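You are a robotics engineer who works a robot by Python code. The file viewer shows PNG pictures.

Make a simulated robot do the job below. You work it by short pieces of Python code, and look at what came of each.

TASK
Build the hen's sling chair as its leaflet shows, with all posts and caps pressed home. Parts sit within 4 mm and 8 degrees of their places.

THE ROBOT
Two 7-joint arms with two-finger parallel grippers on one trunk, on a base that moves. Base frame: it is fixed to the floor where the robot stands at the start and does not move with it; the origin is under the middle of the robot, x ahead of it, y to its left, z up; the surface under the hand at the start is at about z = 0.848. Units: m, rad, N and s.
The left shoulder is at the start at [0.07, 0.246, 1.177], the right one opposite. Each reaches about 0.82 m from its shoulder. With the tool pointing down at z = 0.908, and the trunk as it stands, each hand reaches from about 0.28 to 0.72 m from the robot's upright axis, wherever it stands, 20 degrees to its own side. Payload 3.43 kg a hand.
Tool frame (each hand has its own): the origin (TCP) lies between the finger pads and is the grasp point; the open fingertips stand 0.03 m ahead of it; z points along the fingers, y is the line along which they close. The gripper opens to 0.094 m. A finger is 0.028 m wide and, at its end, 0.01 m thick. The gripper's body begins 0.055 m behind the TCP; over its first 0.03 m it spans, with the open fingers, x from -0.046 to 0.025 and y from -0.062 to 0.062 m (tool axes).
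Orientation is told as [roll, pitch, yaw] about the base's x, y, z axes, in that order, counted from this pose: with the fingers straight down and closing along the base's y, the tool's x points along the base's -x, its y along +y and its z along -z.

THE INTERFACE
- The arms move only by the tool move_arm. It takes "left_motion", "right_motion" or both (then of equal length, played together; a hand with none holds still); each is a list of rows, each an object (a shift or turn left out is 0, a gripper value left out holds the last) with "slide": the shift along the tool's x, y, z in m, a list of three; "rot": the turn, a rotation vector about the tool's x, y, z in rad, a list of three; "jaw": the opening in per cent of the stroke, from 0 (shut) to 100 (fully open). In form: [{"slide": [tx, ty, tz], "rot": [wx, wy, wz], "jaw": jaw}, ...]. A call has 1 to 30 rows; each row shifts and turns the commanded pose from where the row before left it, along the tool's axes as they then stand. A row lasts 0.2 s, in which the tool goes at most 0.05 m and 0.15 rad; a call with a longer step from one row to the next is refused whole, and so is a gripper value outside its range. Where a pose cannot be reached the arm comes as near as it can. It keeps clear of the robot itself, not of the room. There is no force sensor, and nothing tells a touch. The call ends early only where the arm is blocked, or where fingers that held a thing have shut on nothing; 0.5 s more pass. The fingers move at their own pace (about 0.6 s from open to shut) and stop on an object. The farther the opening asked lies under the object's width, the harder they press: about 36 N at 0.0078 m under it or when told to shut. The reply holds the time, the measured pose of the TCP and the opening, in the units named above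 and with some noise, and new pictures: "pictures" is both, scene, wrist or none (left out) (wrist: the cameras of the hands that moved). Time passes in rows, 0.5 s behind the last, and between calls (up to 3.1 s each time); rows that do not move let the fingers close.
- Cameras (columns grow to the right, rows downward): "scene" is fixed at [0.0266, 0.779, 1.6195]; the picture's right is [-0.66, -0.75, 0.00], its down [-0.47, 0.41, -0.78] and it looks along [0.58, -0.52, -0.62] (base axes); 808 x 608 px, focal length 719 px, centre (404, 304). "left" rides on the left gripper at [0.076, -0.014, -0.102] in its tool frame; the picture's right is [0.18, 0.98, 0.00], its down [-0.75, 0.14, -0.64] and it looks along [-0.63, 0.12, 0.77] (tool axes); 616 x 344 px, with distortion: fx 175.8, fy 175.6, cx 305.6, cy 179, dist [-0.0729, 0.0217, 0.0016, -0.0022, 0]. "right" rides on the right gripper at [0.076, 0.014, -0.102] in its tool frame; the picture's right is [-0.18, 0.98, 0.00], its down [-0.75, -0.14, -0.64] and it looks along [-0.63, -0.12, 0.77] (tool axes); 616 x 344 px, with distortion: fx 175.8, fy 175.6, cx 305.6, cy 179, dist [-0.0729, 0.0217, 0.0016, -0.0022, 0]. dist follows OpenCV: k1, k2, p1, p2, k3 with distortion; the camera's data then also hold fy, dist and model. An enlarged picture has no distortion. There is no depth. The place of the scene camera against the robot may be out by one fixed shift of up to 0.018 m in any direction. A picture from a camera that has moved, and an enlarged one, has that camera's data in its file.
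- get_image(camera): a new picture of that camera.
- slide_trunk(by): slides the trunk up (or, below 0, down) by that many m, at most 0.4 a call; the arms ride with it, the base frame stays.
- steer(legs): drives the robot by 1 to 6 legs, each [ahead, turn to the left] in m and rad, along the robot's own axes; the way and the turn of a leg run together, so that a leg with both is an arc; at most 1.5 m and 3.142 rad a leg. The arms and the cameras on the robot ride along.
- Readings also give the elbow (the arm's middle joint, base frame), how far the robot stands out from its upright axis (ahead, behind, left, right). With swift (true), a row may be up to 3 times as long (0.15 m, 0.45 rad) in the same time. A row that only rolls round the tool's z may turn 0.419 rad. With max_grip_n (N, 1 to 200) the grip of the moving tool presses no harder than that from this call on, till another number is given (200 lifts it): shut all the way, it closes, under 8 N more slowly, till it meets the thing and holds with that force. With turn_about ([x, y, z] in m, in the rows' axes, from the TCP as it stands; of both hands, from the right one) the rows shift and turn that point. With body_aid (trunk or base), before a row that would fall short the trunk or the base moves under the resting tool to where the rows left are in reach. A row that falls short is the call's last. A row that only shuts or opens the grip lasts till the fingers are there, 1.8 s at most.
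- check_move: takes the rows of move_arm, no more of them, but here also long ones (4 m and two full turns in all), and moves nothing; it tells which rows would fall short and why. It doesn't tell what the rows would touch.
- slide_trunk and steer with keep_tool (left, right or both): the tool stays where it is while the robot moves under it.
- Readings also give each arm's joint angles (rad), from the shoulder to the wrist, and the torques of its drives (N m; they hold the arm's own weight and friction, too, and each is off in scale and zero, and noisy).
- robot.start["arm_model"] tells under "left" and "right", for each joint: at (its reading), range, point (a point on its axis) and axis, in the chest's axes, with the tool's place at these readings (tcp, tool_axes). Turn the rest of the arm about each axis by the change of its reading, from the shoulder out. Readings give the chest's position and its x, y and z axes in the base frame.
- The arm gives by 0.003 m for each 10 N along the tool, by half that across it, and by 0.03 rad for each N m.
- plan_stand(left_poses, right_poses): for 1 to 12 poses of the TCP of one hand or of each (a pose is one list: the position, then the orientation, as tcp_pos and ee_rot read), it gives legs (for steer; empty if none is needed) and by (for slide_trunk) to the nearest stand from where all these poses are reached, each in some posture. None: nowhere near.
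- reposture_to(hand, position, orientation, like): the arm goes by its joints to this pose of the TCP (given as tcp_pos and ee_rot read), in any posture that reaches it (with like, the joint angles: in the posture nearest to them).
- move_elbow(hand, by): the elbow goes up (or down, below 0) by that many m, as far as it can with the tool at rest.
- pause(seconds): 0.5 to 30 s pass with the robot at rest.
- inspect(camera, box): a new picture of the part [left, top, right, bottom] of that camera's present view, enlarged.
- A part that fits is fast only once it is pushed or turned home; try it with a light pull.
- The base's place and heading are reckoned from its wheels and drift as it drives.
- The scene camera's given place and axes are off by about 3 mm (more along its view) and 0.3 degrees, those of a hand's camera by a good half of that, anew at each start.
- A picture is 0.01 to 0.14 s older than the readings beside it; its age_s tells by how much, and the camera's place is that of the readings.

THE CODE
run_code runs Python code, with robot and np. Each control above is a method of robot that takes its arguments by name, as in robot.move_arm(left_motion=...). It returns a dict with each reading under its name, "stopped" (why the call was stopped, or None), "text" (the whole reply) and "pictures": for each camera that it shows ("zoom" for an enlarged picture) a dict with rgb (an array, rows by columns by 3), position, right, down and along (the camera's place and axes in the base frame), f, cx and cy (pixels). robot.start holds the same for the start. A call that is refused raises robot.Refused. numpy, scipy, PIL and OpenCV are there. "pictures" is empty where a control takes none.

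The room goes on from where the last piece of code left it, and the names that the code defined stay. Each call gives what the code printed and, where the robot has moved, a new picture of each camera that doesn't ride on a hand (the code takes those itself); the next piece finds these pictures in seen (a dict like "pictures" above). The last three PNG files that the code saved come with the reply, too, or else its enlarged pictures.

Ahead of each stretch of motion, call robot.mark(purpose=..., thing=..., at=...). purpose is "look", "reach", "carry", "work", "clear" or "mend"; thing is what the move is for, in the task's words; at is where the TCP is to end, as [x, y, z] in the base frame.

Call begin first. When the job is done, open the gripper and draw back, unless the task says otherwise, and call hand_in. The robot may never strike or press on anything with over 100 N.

Request:
begin()

```text
The code runs in /workdir/runs/start0.
clock: 0.0
left_tcp_pos: [0.4918, 0.3215, 1.2005]
left_ee_rot: [0.0, -0.001, 0.002]
left_grip_width: 0.0939
left_joint angles: [2.889, -0.038, -0.239, 1.6, 0.557, -1.553, 0.208]
left_joint torques: [11.68, -0.91, -0.32, -7.41, 0.02, 0.04, 0.01]
left_elbow: [0.1706, 0.2425, 1.45]
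right_tcp_pos: [0.4513, -0.1058, 1.1898]
right_ee_rot: [0.0, -0.001, 0.0]
right_grip_width: 0.0941
right_joint angles: [2.89, 0.129, 0.504, 1.714, 0.199, -1.515, 0.984]
right_joint torques: [10.42, 2.39, 1.52, -7.66, 0.01, -0.12, 0.11]
right_elbow: [0.1689, -0.2738, 1.4487]
trunk travel left (down, up): [-0.757, 0.083]
robot x, y, heading: [-0.003, -0.0011, -0.004]
stands out: [0.539, 0.272, 0.383, 0.334]
chest position: [0.0006, 0.0002, 1.1764]
chest axes: [[1.0, 0.0, -0.0001], [0.0, 1.0, 0.0], [0.0001, 0.0, 1.0]]
at 0 s; pictures: scene
```

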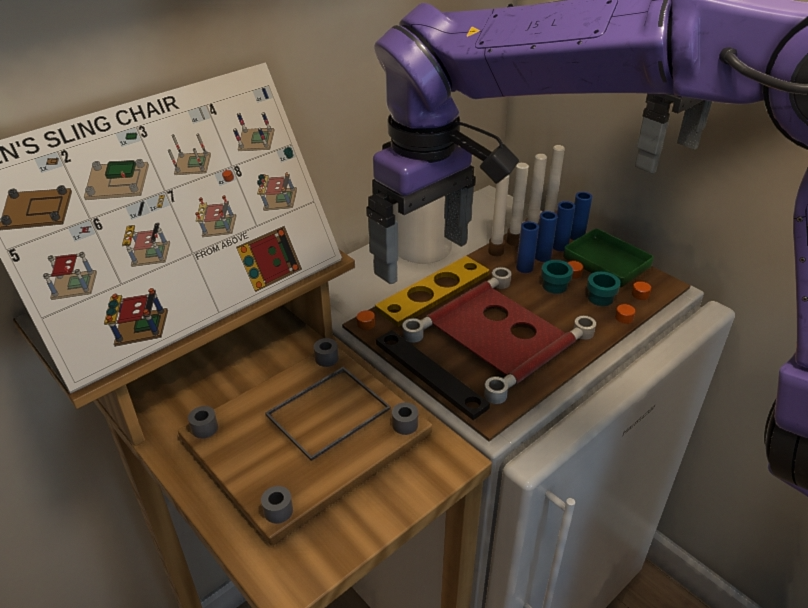

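```python
from PIL import Image
import json
def save(p,name):
    Image.fromarray(p['rgb'] if isinstance(p,dict) else p).save(name)
print(robot.start.keys())
print(json.dumps(robot.start['arm_model']))
r=robot.inspect(camera='scene',box=[0,60,350,400]); 
print(r['text']); z=r['pictures']['zoom']; print(z['rgb'].shape,{k:v for k,v in z.items() if k!='rgb'})
save(z,'a.png')
r=robot.inspect(camera='scene',box=[330,130,700,450]); save(r['pictures']['zoom'],'b.png')
r=robot.inspect(camera='scene',box=[160,310,460,560]); save(r['pictures']['zoom'],'c.png')
```

```text
dict_keys(['stopped', 'text', 'clock', 'left_tcp_pos', 'left_ee_rot', 'left_grip_width', 'left_joint angles', 'left_joint torques', 'left_elbow', 'right_tcp_pos', 'right_ee_rot', 'right_grip_width', 'right_joint angles', 'right_joint torques', 'right_elbow', 'trunk travel left (down, up)', 'robot x, y, heading', 'stands out', 'chest position', 'chest axes', 'pictures', 'arm_model'])
{"left": {"at": [2.88939, -0.0384, -0.23946, 1.60047, 0.55606, -1.55352, 0.20735], "range": [[-1.15192, 2.96706], [-0.40143, 2.56563], [-2.56563, 2.56563], [0.03491, 2.51327], [-2.86234, 2.86234], [-2.86234, 2.86234], [-3.00197, 3.00197]], "point": [[0.0699, 0.177, 0.0001], [0.0699, 0.2462, 0.0001], [0.0915, 0.2429, 0.0841], [0.17, 0.2421, 0.2733], [0.2783, 0.2667, 0.2738], [0.491, 0.3208, 0.2142], [0.4911, 0.3208, 0.1592]], "axis": [[0.0, -1.0, 0.0], [-0.9684, 0.0, 0.2494], [-0.2492, 0.0384, -0.9677], [-0.2205, 0.9707, 0.0953], [-0.9352, -0.2381, 0.262], [-0.179, -0.8474, 0.4999], [-0.0011, -0.0001, 1.0]], "slides": [false, false, false, false, false, false, false], "tcp": [0.4912, 0.3209, 0.0242], "tool_axes": [[-1.0, 0.0002, -0.0011], [0.0002, 1.0, 0.0001], [0.0011, 0.0001, -1.0]]}, "right": {"at": [2.89027, 0.12881, 0.5051, 1.71322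, 0.19984, -1.51477, 0.98367], "range": [[-1.15192, 2.96706], [-0.40143, 2.56563], [-2.56563, 2.56563], [0.03491, 2.51327], [-2.86234, 2.86234], [-2.86234, 2.86234], [-3.00197, 3.00197]], "point": [[0.0699, -0.1771, 0.0001], [0.0699, -0.2463, 0.0001], [0.0913, -0.2575, 0.0835], [0.1668, -0.2693, 0.2735], [0.2654, -0.2183, 0.2698], [0.4518, -0.1061, 0.2034], [0.4518, -0.1061, 0.1484]], "axis": [[0.0, -1.0, 0.0], [0.9686, 0.0, -0.2485], [0.2465, -0.1285, 0.9606], [-0.4408, 0.8679, 0.2292], [0.8194, 0.4933, -0.292], [0.721, -0.4797, -0.5001], [0.0002, 0.0001, -1.0]], "slides": [false, false, false, false, false, false, false], "tcp": [0.4518, -0.106, 0.0134], "tool_axes": [[-1.0, 0.0001, -0.0002], [0.0001, 1.0, 0.0001], [0.0002, 0.0001, -1.0]]}}
1.79 times; it has an f, cx and cy of its own
(608, 808, 3) {'position': array([0.0266, 0.779 , 1.6195]), 'right': array([-0.6649, -0.7469,  0.    ]), 'down': array([-0.4653,  0.4142, -0.7822]), 'along': array([ 0.5843, -0.5201, -0.623 ]), 'f': 1286.0, 'cx': 722.4, 'cy': 436.3, 'age_s': 0.131}
at 0 s; pictures: a.png, b.png, c.png
```

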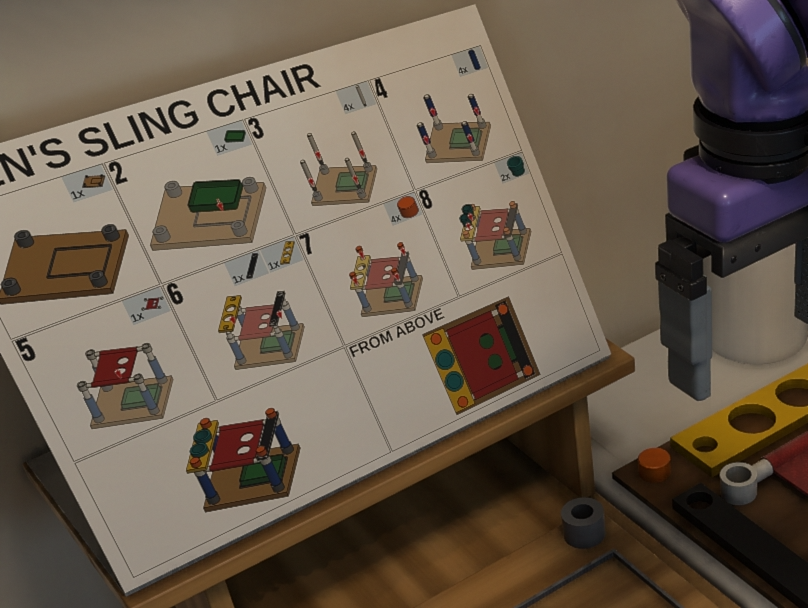

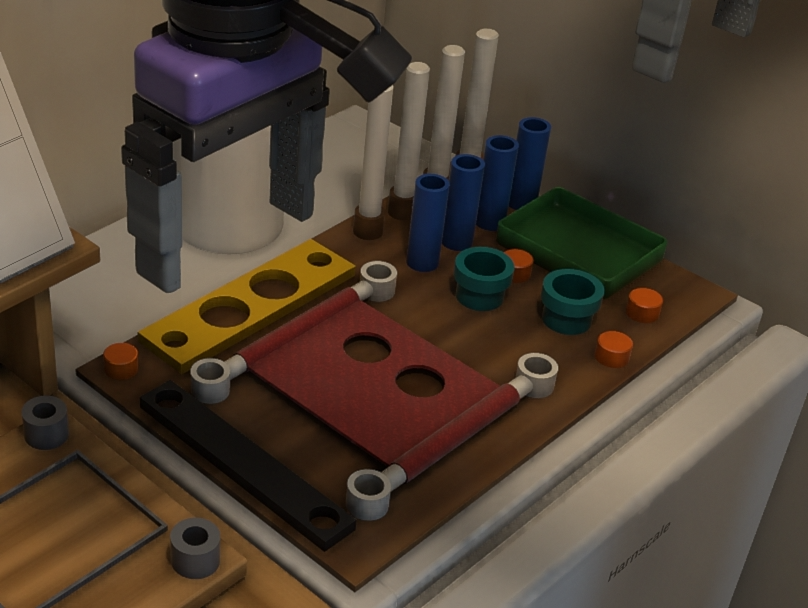

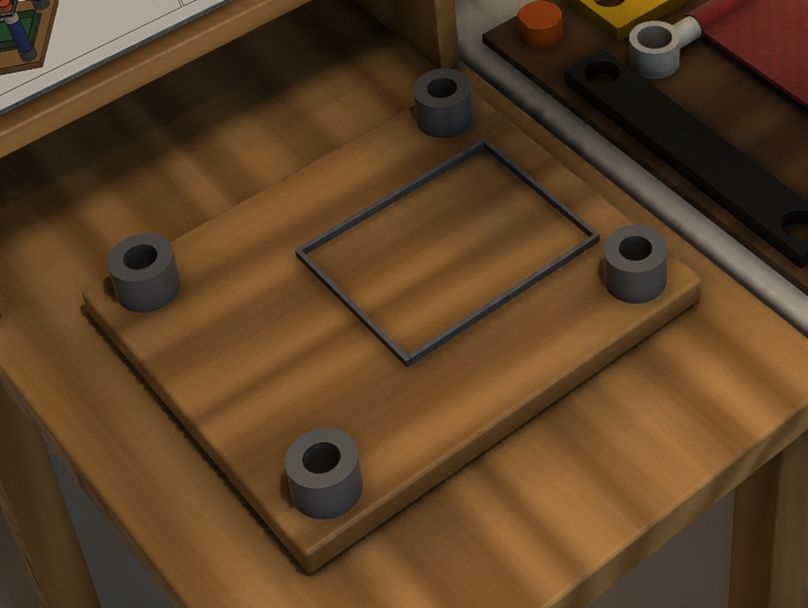

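```python
def zoom(box,name=None,cam='scene'):
    r=robot.inspect(camera=cam,box=[int(b) for b in box]); z=r['pictures']['zoom']
    if name: save(z,name)
    return z
zoom([0,135,160,250],'a.png');zoom([135,80,290,195],'b.png');zoom([10,190,190,320],'c.png')
```

```text
at 0 s; pictures: a.png, b.png, c.png
```

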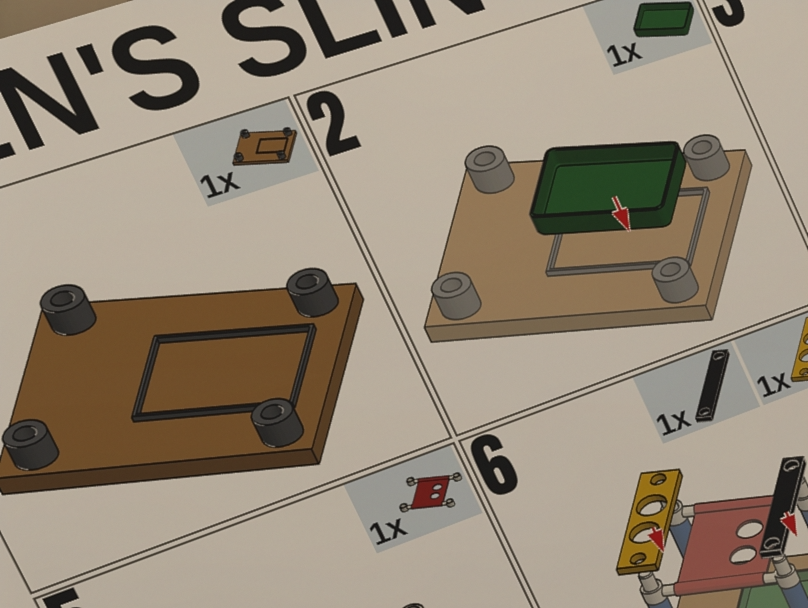

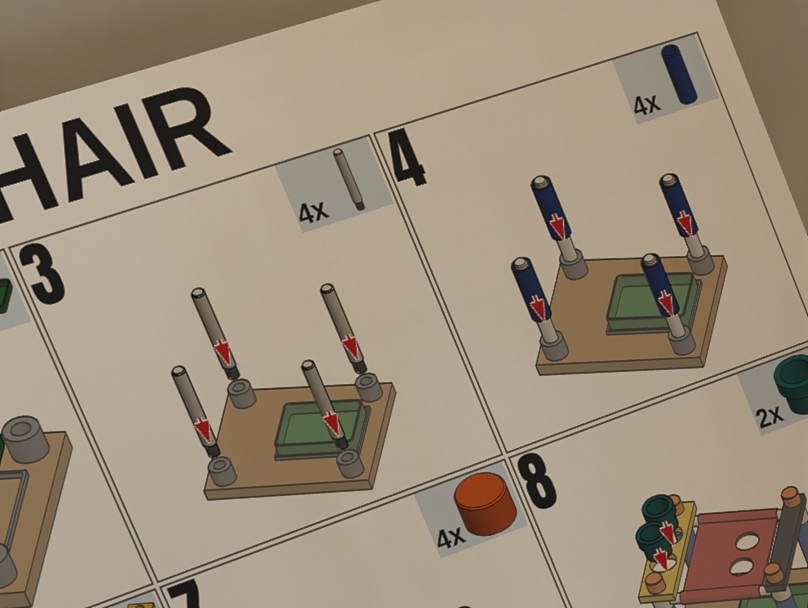

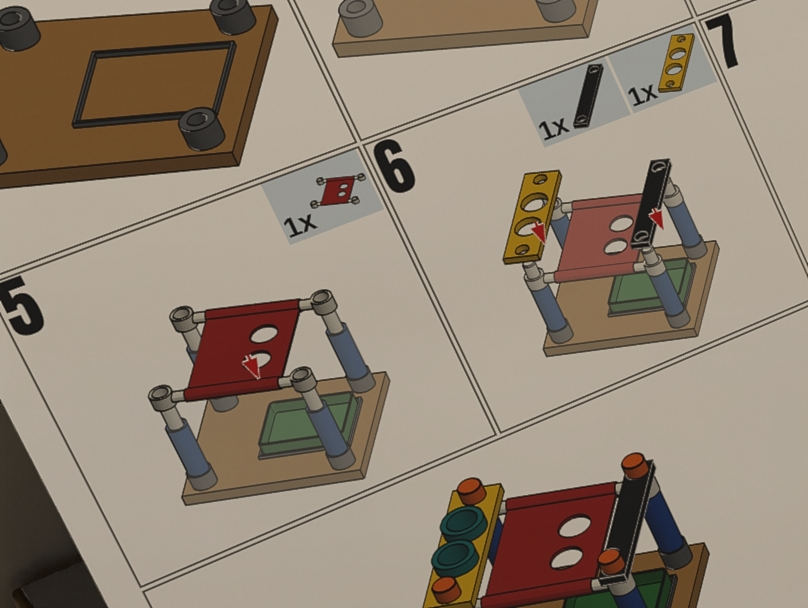

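```python
zoom([175,140,310,245],'a.png');zoom([205,205,335,305],'b.png');zoom([75,270,205,365],'c.png')
```

```text
at 0 s; pictures: a.png, b.png, c.png
```

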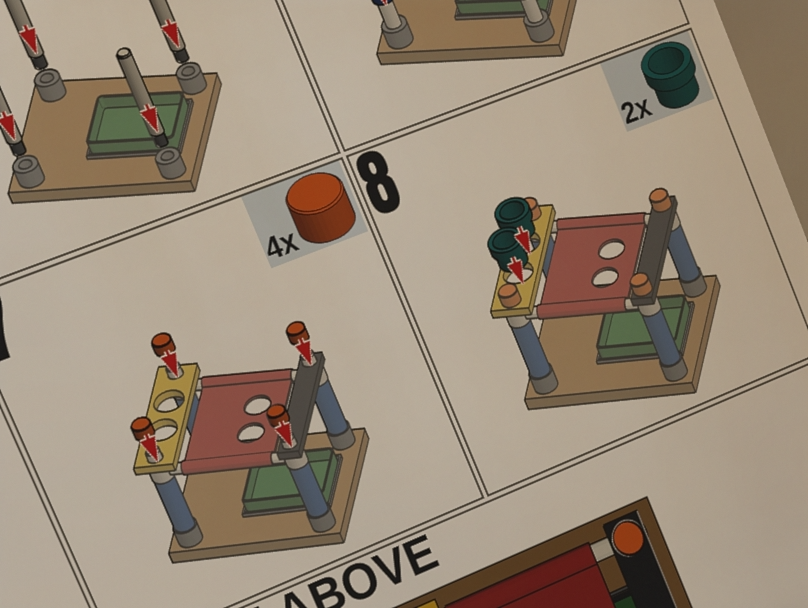

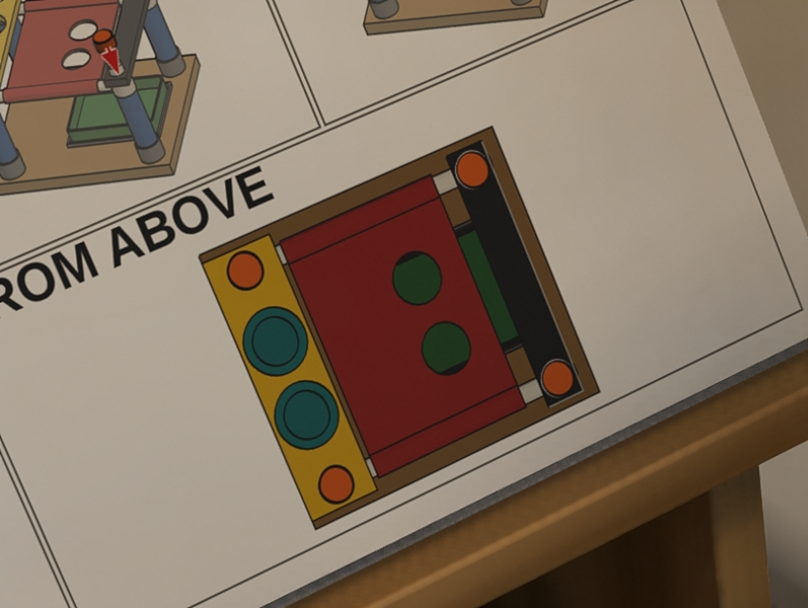

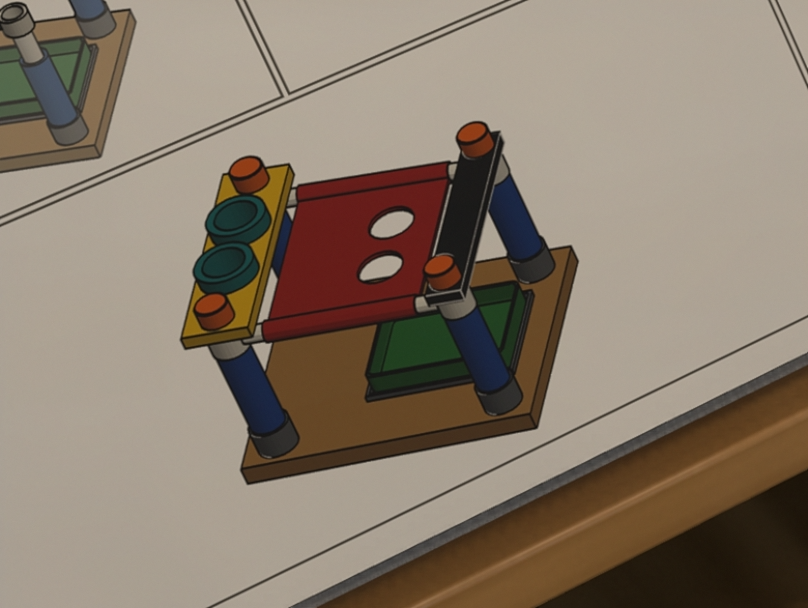

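```python
L0=robot.get_image(camera='left')['pictures']['left'];R0=robot.get_image(camera='right')['pictures']['right']
S0=robot.get_image(camera='scene')['pictures']['scene']
print({k:v for k,v in L0.items() if k!='rgb'})
print({k:v for k,v in R0.items() if k!='rgb'})
def save2(p,name,s=2):
    a=p['rgb'] if isinstance(p,dict) else p
    Image.fromarray(a).resize((a.shape[1]*s,a.shape[0]*s),Image.LANCZOS).save(name)
save2(L0,'a.png');save2(R0,'b.png')
```

```text
{'position': array([0.4151, 0.3068, 1.3041]), 'right': array([-1.842e-01,  9.828e-01,  4.000e-04]), 'down': array([0.7535, 0.141 , 0.6421]), 'along': array([ 0.6311,  0.1186, -0.7666]), 'f': 175.8, 'cx': 305.6, 'cy': 179.0, 'fy': 175.6, 'dist': array([-0.0729,  0.0217,  0.0016, -0.0022,  0.    ]), 'model': 'radial', 'age_s': 0.126}
{'position': array([ 0.3758, -0.0917,  1.2923]), 'right': array([1.852e-01, 9.827e-01, 9.000e-04]), 'down': array([ 0.7524, -0.1425,  0.6431]), 'along': array([ 0.6321, -0.1184, -0.7658]), 'f': 175.8, 'cx': 305.6, 'cy': 179.0, 'fy': 175.6, 'dist': array([-0.0729,  0.0217,  0.0016, -0.0022,  0.    ]), 'model': 'radial', 'age_s': 0.122}
at 0 s; pictures: a.png, b.png
```

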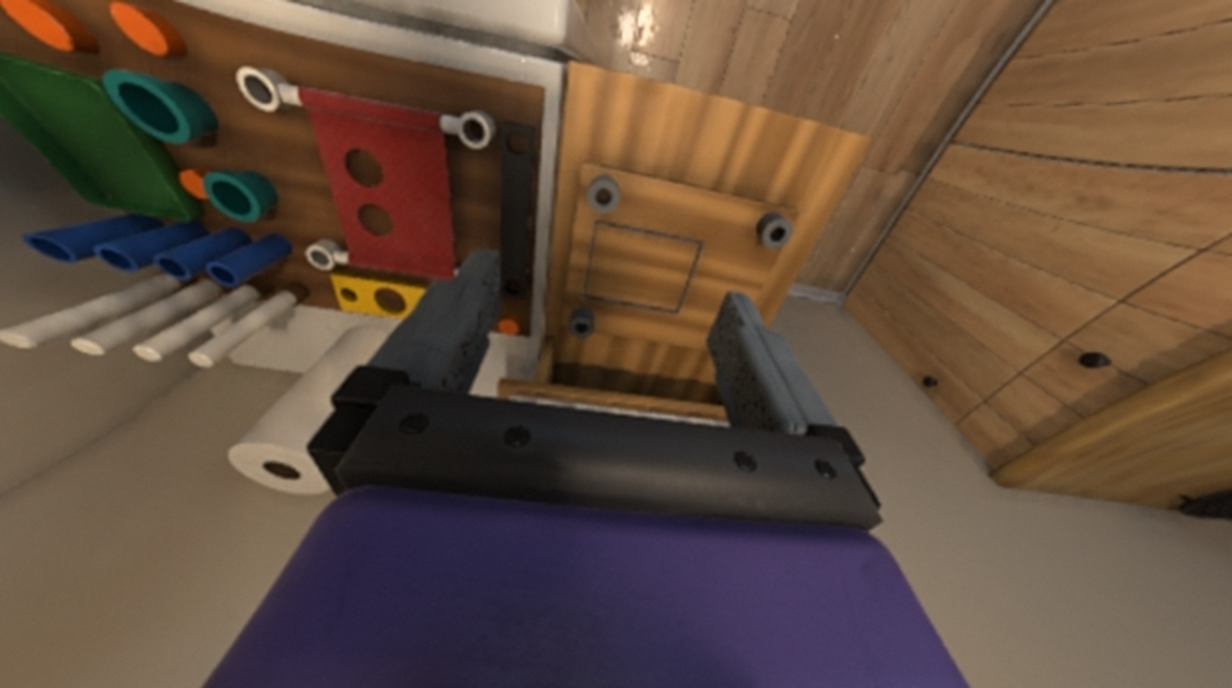

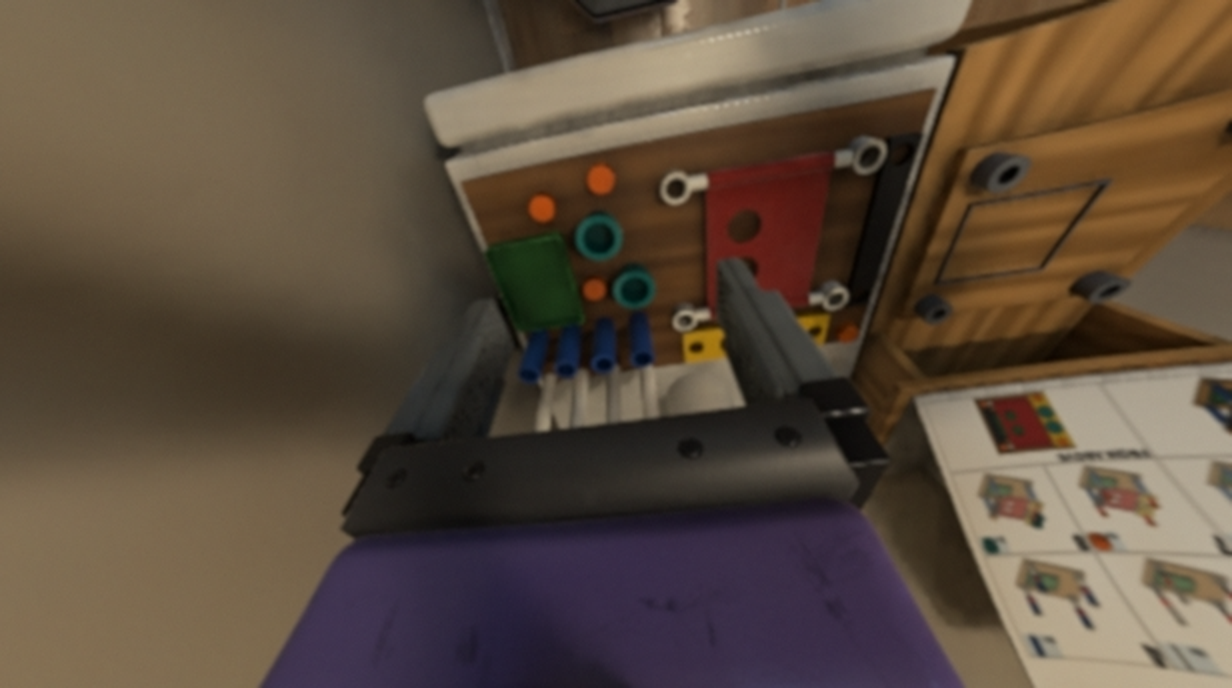

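```python
za=zoom([275,70,415,180],'a.png','left');print({k:v for k,v in za.items() if k!='rgb'},za['rgb'].shape)
zb=zoom([230,75,370,220],'b.png','right');print({k:v for k,v in zb.items() if k!='rgb'})
zc=zoom([320,55,480,190],'c.png','right')
save2(za,'a.png');save2(zb,'b.png');save2(zc,'c.png')
```

```text
{'position': array([0.4151, 0.3068, 1.3041]), 'right': array([-1.842e-01,  9.828e-01,  4.000e-04]), 'down': array([0.7535, 0.141 , 0.6421]), 'along': array([ 0.6311,  0.1186, -0.7666]), 'f': 523.8, 'cx': 182.1, 'cy': 343.5, 'age_s': 0.126} (346, 616, 3)
{'position': array([ 0.3758, -0.0917,  1.2923]), 'right': array([1.852e-01, 9.827e-01, 9.000e-04]), 'down': array([ 0.7524, -0.1425,  0.6431]), 'along': array([ 0.6321, -0.1184, -0.7658]), 'f': 406.8, 'cx': 320.7, 'cy': 250.1, 'age_s': 0.122}
at 0 s; pictures: a.png, b.png, c.png
```

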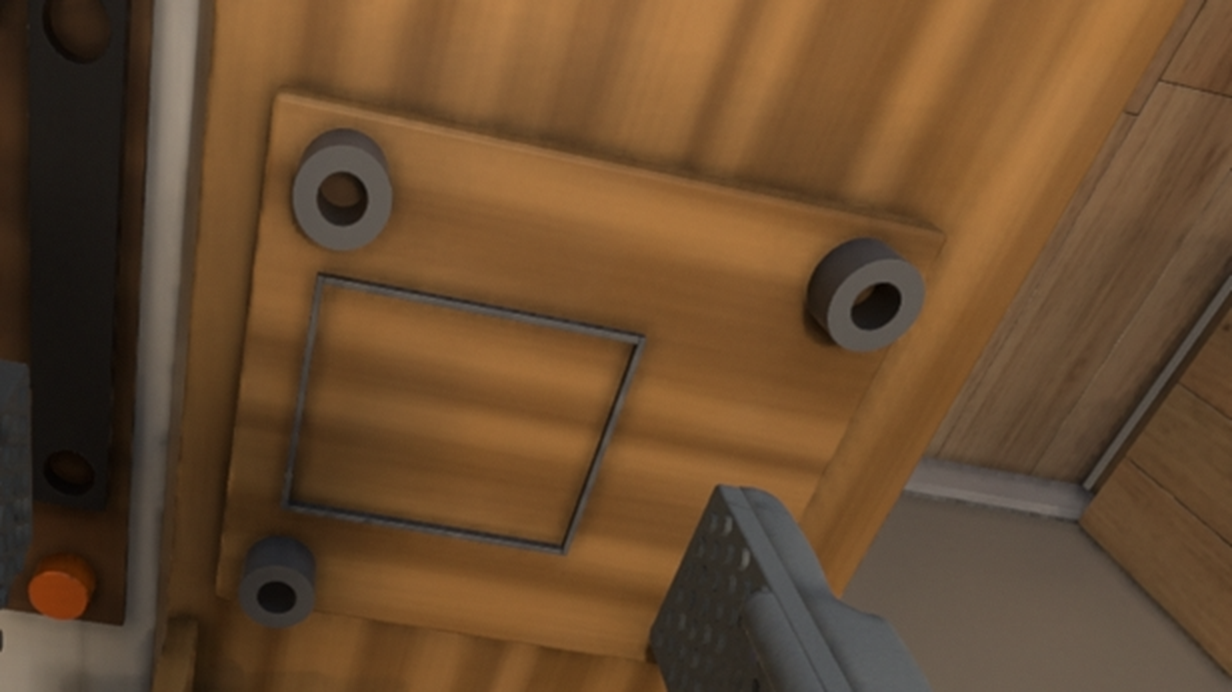

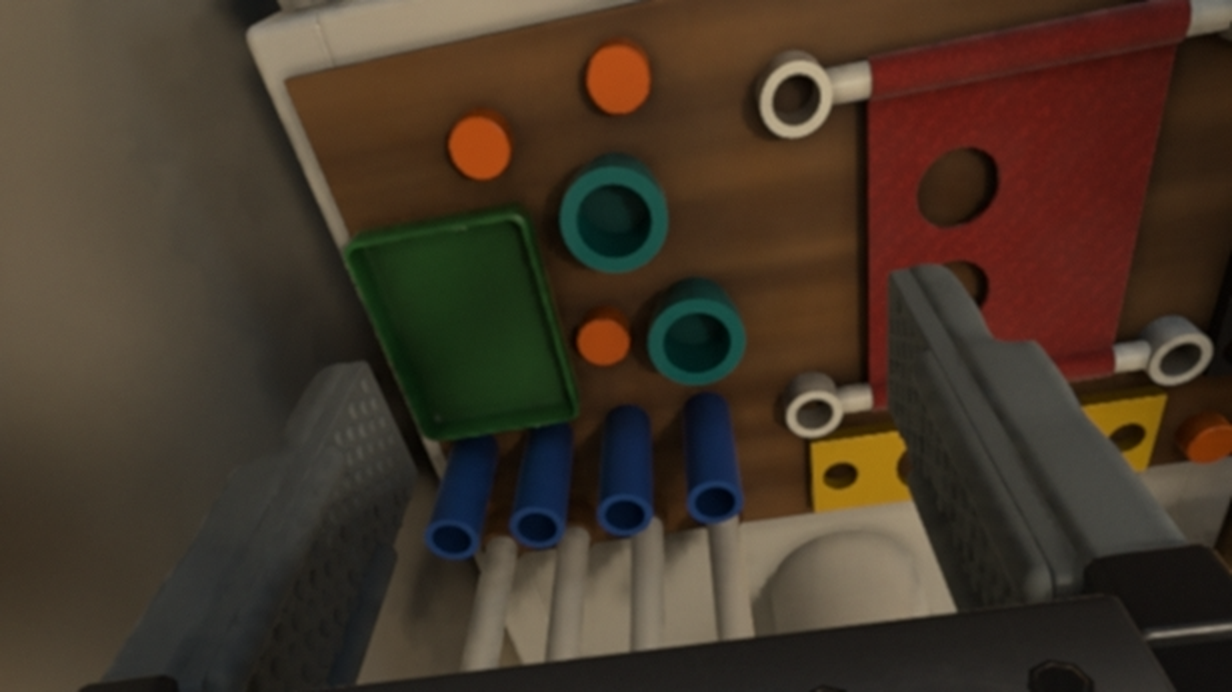

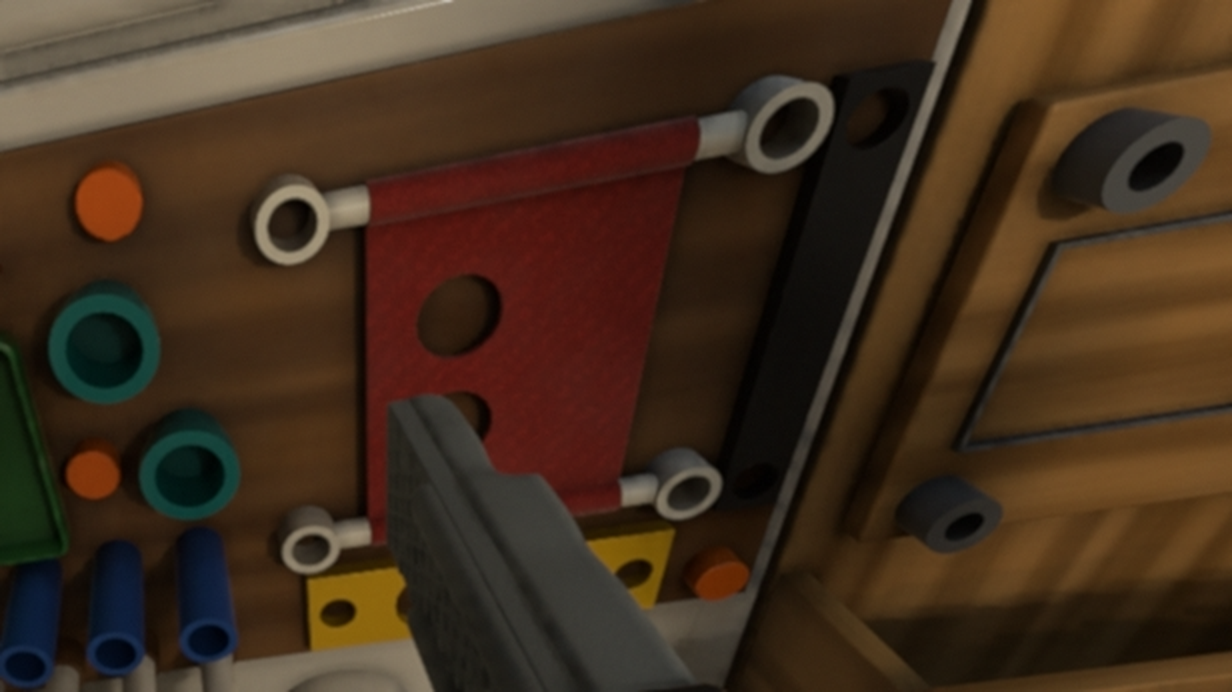

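```python
import cv2
from scipy.spatial.transform import Rotation as Rot
from scipy.optimize import least_squares, minimize
from scipy.ndimage import map_coordinates, gaussian_filter
np.set_printoptions(precision=4,suppress=True,linewidth=160)
def camR(c):
    M=np.array([c['right'],c['down'],c['along']],float)
    U,_,Vt=np.linalg.svd(M); return U@Vt
def proj(c,P):
    P=np.asarray(P,float); q=(P-c['position'])@camR(c).T
    x=q[...,0]/q[...,2]; y=q[...,1]/q[...,2]
    if 'dist' in c:
        k1,k2,p1,p2,k3=c['dist']; r2=x*x+y*y; k=1+k1*r2+k2*r2*r2+k3*r2**3
        x,y=x*k+2*p1*x*y+p2*(r2+2*x*x), y*k+p1*(r2+2*y*y)+2*p2*x*y
    return np.stack([c['f']*x+c['cx'],c.get('fy',c['f'])*y+c['cy']],-1)
def ray(c,uv):
    u,v=uv
    if 'dist' in c:
        K=np.array([[c['f'],0,c['cx']],[0,c['fy'],c['cy']],[0,0,1]])
        x,y=cv2.undistortPointsIter(np.array([[[u,v]]],float),K,np.array(c['dist']),None,None,(3,100,1e-9))[0,0]
    else: x,y=(u-c['cx'])/c['f'],(v-c['cy'])/c.get('fy',c['f'])
    d=np.array([x,y,1])@camR(c); return d/np.linalg.norm(d)
def onz(c,uv,z):
    d=ray(c,uv); return c['position']+d*(z-c['position'][2])/d[2]
def tri(obs):
    A=np.zeros((3,3));b=np.zeros(3);Ms=[]
    for c,uv in obs:
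        d=ray(c,uv);M=np.eye(3)-np.outer(d,d);A+=M;b+=M@c['position'];Ms.append((M,c['position']))
    P=np.linalg.solve(A,b); return P,np.array([np.linalg.norm(M@(P-p)) for M,p in Ms])
h=lambda u,v:(u/2,v/2)
pts={
'sockA':[(S0,(276,498)),(L0,h(778,232))],
'sockB':[(S0,(404,411)),(L0,h(604,196)),(R0,h(1009,172))],
'sockC':[(S0,(325,346)),(L0,h(581,327)),(R0,h(936,313))],
'sockD':[(S0,(202,415)),(R0,h(1110,290))],
'ring1':[(S0,(585,323)),(L0,h(257,91)),(R0,h(675,189))],
'ring2':[(S0,(497,384)),(L0,h(474,132)),(R0,h(871,155))],
'ring3':[(S0,(502,273)),(L0,h(320,257)),(R0,h(685,321))],
'sl1':[(S0,(529,227)),(L0,h(222,273)),(R0,h(642,358))],
'sl4':[(S0,(584,196)),(L0,h(50,247)),(R0,h(531,373))],
'post1':[(S0,(503,174)),(L0,h(201,359))],
'post2':[(S0,(522,166)),(L0,h(148,353))],
'post3':[(S0,(541,157)),(L0,h(87,347))],
'post4':[(S0,(558,148)),(L0,h(15,339))],
'cup1':[(S0,(604,281)),(L0,h(146,107)),(R0,h(599,239))],
'cup2':[(S0,(557,269)),(L0,h(230,197)),(R0,h(634,290))],
'cap1':[(S0,(626,310)),(L0,h(138,29)),(R0,h(600,181))],
'cap4':[(S0,(366,316)),(L0,h(508,327)),(R0,h(849,333))],
}
for k,o in pts.items():
    P,e=tri(o); print(k,P,e, tri(o[1:]) if len(o)==3 else '')
```

```text
sockA [0.528  0.5363 0.8879] [0.0044 0.0044] 
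sockB [0.5296 0.323  0.888 ] [0.0067 0.0059 0.0009] (array([0.5256, 0.3192, 0.8911]), array([0.0017, 0.0017]))
sockC [0.7163 0.3214 0.8829] [0.0043 0.005  0.0012] (array([0.7107, 0.3176, 0.8875]), array([0.0016, 0.0016]))
sockD [0.7146 0.5367 0.8881] [0.0003 0.0003] 
ring1 [ 0.4922 -0.0381  0.8716] [0.0079 0.0065 0.0017] (array([ 0.4883, -0.04  ,  0.8767]), array([0.0013, 0.0013]))
ring2 [0.4909 0.1762 0.8738] [0.0058 0.0048 0.0013] (array([0.4879, 0.1736, 0.8769]), array([0.0009, 0.0009]))
ring3 [ 0.6748 -0.0386  0.8702] [0.0065 0.0066 0.0005] (array([ 0.669 , -0.0395,  0.8751]), array([0.0023, 0.0023]))
sl1 [ 0.6765 -0.1058  0.9377] [0.0088 0.0081 0.0009] (array([ 0.6685, -0.1061,  0.9441]), array([0.0017, 0.0017]))
sl4 [ 0.6722 -0.2554  0.9431] [0.0086 0.0063 0.0026] (array([ 0.6656, -0.2547,  0.9469]), array([0.0008, 0.0008]))
post1 [0.4975 0.2057 1.2285] [0.0039 0.0039] 
post2 [0.5795 0.0717 1.1569] [0.0005 0.0005] 
post3 [ 0.6416 -0.0526  1.1035] [0.0006 0.0006] 
post4 [ 0.6599 -0.1203  1.0882] [0.002 0.002] 
cup1 [ 0.5262 -0.1319  0.8907] [0.0087 0.0072 0.0021] (array([ 0.5216, -0.1331,  0.8955]), array([0.0023, 0.0023]))
cup2 [ 0.603  -0.1025  0.8877] [0.0088 0.0075 0.0016] (array([ 0.5969, -0.1034,  0.8934]), array([0.0016, 0.0016]))
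cap1 [ 0.4689 -0.1191  0.8688] [0.008  0.0064 0.0023] (array([ 0.4653, -0.1207,  0.8724]), array([0.0021, 0.0021]))
cap4 [0.7487 0.2133 0.864 ] [0.0052 0.0056 0.0017] (array([0.7414, 0.2099, 0.8704]), array([0.0006, 0.0006]))
at 0 s; pictures: none, as the robot has not moved
```

```python
def cur(cam): return robot.get_image(camera=cam)['pictures'][cam]
def look(cam,P,zf=6,c=None):
    c=c or cur(cam); H,W=c['rgb'].shape[:2]
    u,v=proj(c,P); w,hh=W/zf,H/zf
    l=min(max(u-w/2,0),W-w); t=min(max(v-hh/2,0),H-hh)
    return zoom([round(l),round(t),round(l+w),round(t+hh)],None,cam)
save(look('scene',[0.73,-0.18,0.94],4.5,S0),'a.png')
save(look('scene',[0.55,-0.17,0.87],5,S0),'b.png')
save(look('scene',[0.69,0.1,0.87],5,S0),'c.png')
```

```text
at 0 s; pictures: a.png, b.png, c.png
```

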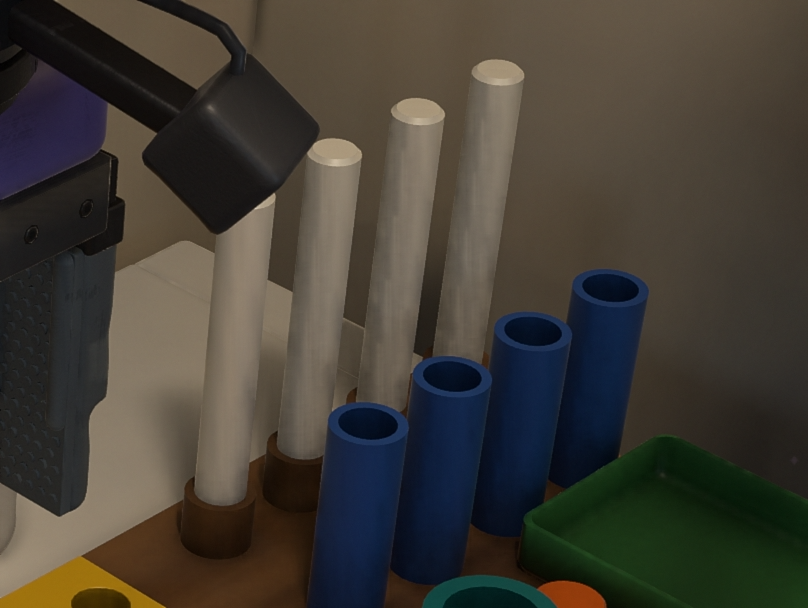

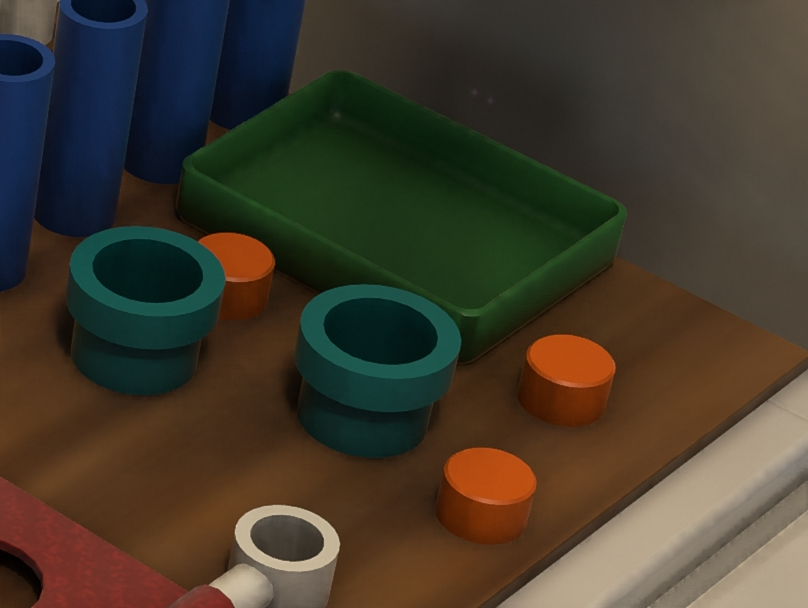

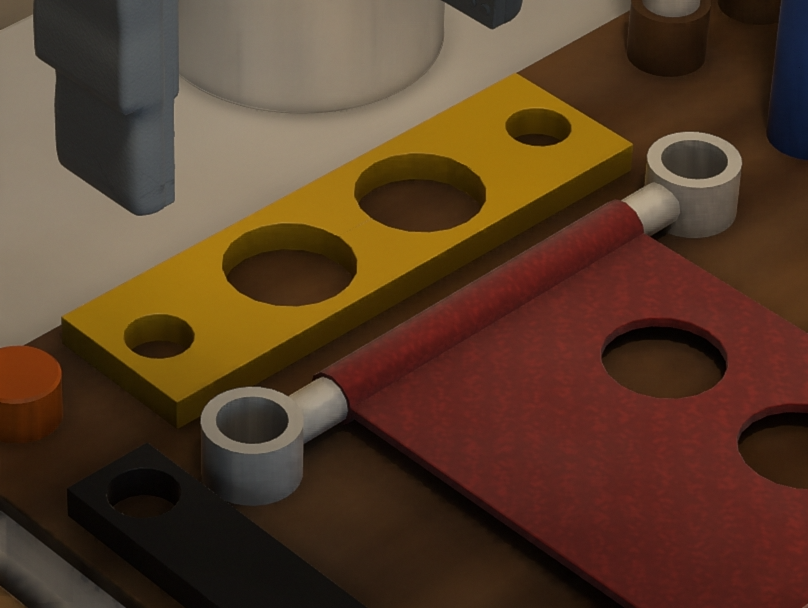

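```python
rough={k:o for k,o in pts.items() if not k.startswith('post')}
def shifted(c,d):
    c=dict(c); c['position']=c['position']+d; return c
def res(d):
    out=[]
    for k,o in rough.items():
        oo=[(shifted(c,d) if c is S0 else c,uv) for c,uv in o]
        P,_=tri(oo)
        for c,uv in oo: out+=list(proj(c,P)-uv)
    return out
s=least_squares(res,np.zeros(3)); print(s.x,np.std(s.fun))
dS=s.x
def plan(c,P,half=0.03,res=0.0002,ex=None,ey=None):
    # picture up = +x, picture right = -y
    n=int(round(half/res)); g=(np.arange(-n,n+1))*res
    X=P[0]-g[:,None]+0*g[None,:]; Y=P[1]-g[None,:]+0*g[:,None]
    uv=proj(c,np.stack([X,Y,X*0+P[2]],-1)).astype(np.float32)
    return cv2.remap(c['rgb'],uv[...,0],uv[...,1],cv2.INTER_CUBIC)
def mosaic(ims,cols):
    H=max(i.shape[0] for i in ims);W=max(i.shape[1] for i in ims);rows=(len(ims)+cols-1)//cols
    M=np.zeros((rows*H,cols*W,3),np.uint8)
    for i,m in enumerate(ims): M[(i//cols)*H:(i//cols)*H+m.shape[0],(i%cols)*W:(i%cols)*W+m.shape[1]]=m
    return M
zS=shifted(zoom([330,130,710,450]),dS)
def grid(im,P,half,res,step=0.05):
    im=im.copy(); n=im.shape[0]//2
    for x in np.arange(np.ceil((P[0]-half)/step)*step,P[0]+half,step):
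        r=int(round(n-(x-P[0])/res)); cv2.line(im,(0,r),(im.shape[1],r),(255,255,255),1); cv2.putText(im,'%.3f'%x,(2,r-2),0,0.4,(255,255,0),1)
    for y in np.arange(np.ceil((P[1]-half)/step)*step,P[1]+half,step):
        cc=int(round(n-(y-P[1])/res)); cv2.line(im,(cc,0),(cc,im.shape[0]),(255,255,255),1); cv2.putText(im,'%.3f'%y,(cc+2,12),0,0.4,(255,255,0),1)
    return im
P=[0.62,-0.02,0.862]
save(grid(plan(zS,P,0.3,0.0005),P,0.3,0.0005),'a.png')
for k,o in rough.items():
    print(k,tri([(shifted(c,dS) if c is S0 else c,uv) for c,uv in o]))
```

```text
[-0.0118 -0.0053  0.007 ] 0.6021432755946311
sockA (array([0.5229, 0.5312, 0.8922]), array([0., 0.]))
sockB (array([0.5256, 0.3187, 0.8922]), array([0.0007, 0.002 , 0.0015]))
sockC (array([0.7102, 0.3172, 0.8883]), array([0.0003, 0.0018, 0.0016]))
sockD (array([0.7094, 0.5297, 0.8912]), array([0.0023, 0.0023]))
ring1 (array([ 0.488 , -0.0402,  0.8756]), array([0.001 , 0.0009, 0.0018]))
ring2 (array([0.487 , 0.1729, 0.8777]), array([0.0016, 0.0011, 0.0014]))
ring3 (array([ 0.6683, -0.0395,  0.8764]), array([0.0008, 0.0026, 0.0021]))
sl1 (array([ 0.6697, -0.106 ,  0.9436]), array([0.0017, 0.0025, 0.0011]))
sl4 (array([ 0.6653, -0.2538,  0.9491]), array([0.0024, 0.0021, 0.0004]))
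cup1 (array([ 0.5216, -0.1332,  0.8951]), array([0.0002, 0.0023, 0.0023]))
cup2 (array([ 0.5974, -0.1033,  0.8932]), array([0.001 , 0.0021, 0.0013]))
cap1 (array([ 0.4649, -0.121 ,  0.8724]), array([0.0009, 0.0018, 0.0024]))
cap4 (array([0.7419, 0.2101, 0.87  ]), array([0.0004, 0.0008, 0.0004]))
at 0 s; pictures: a.png
```

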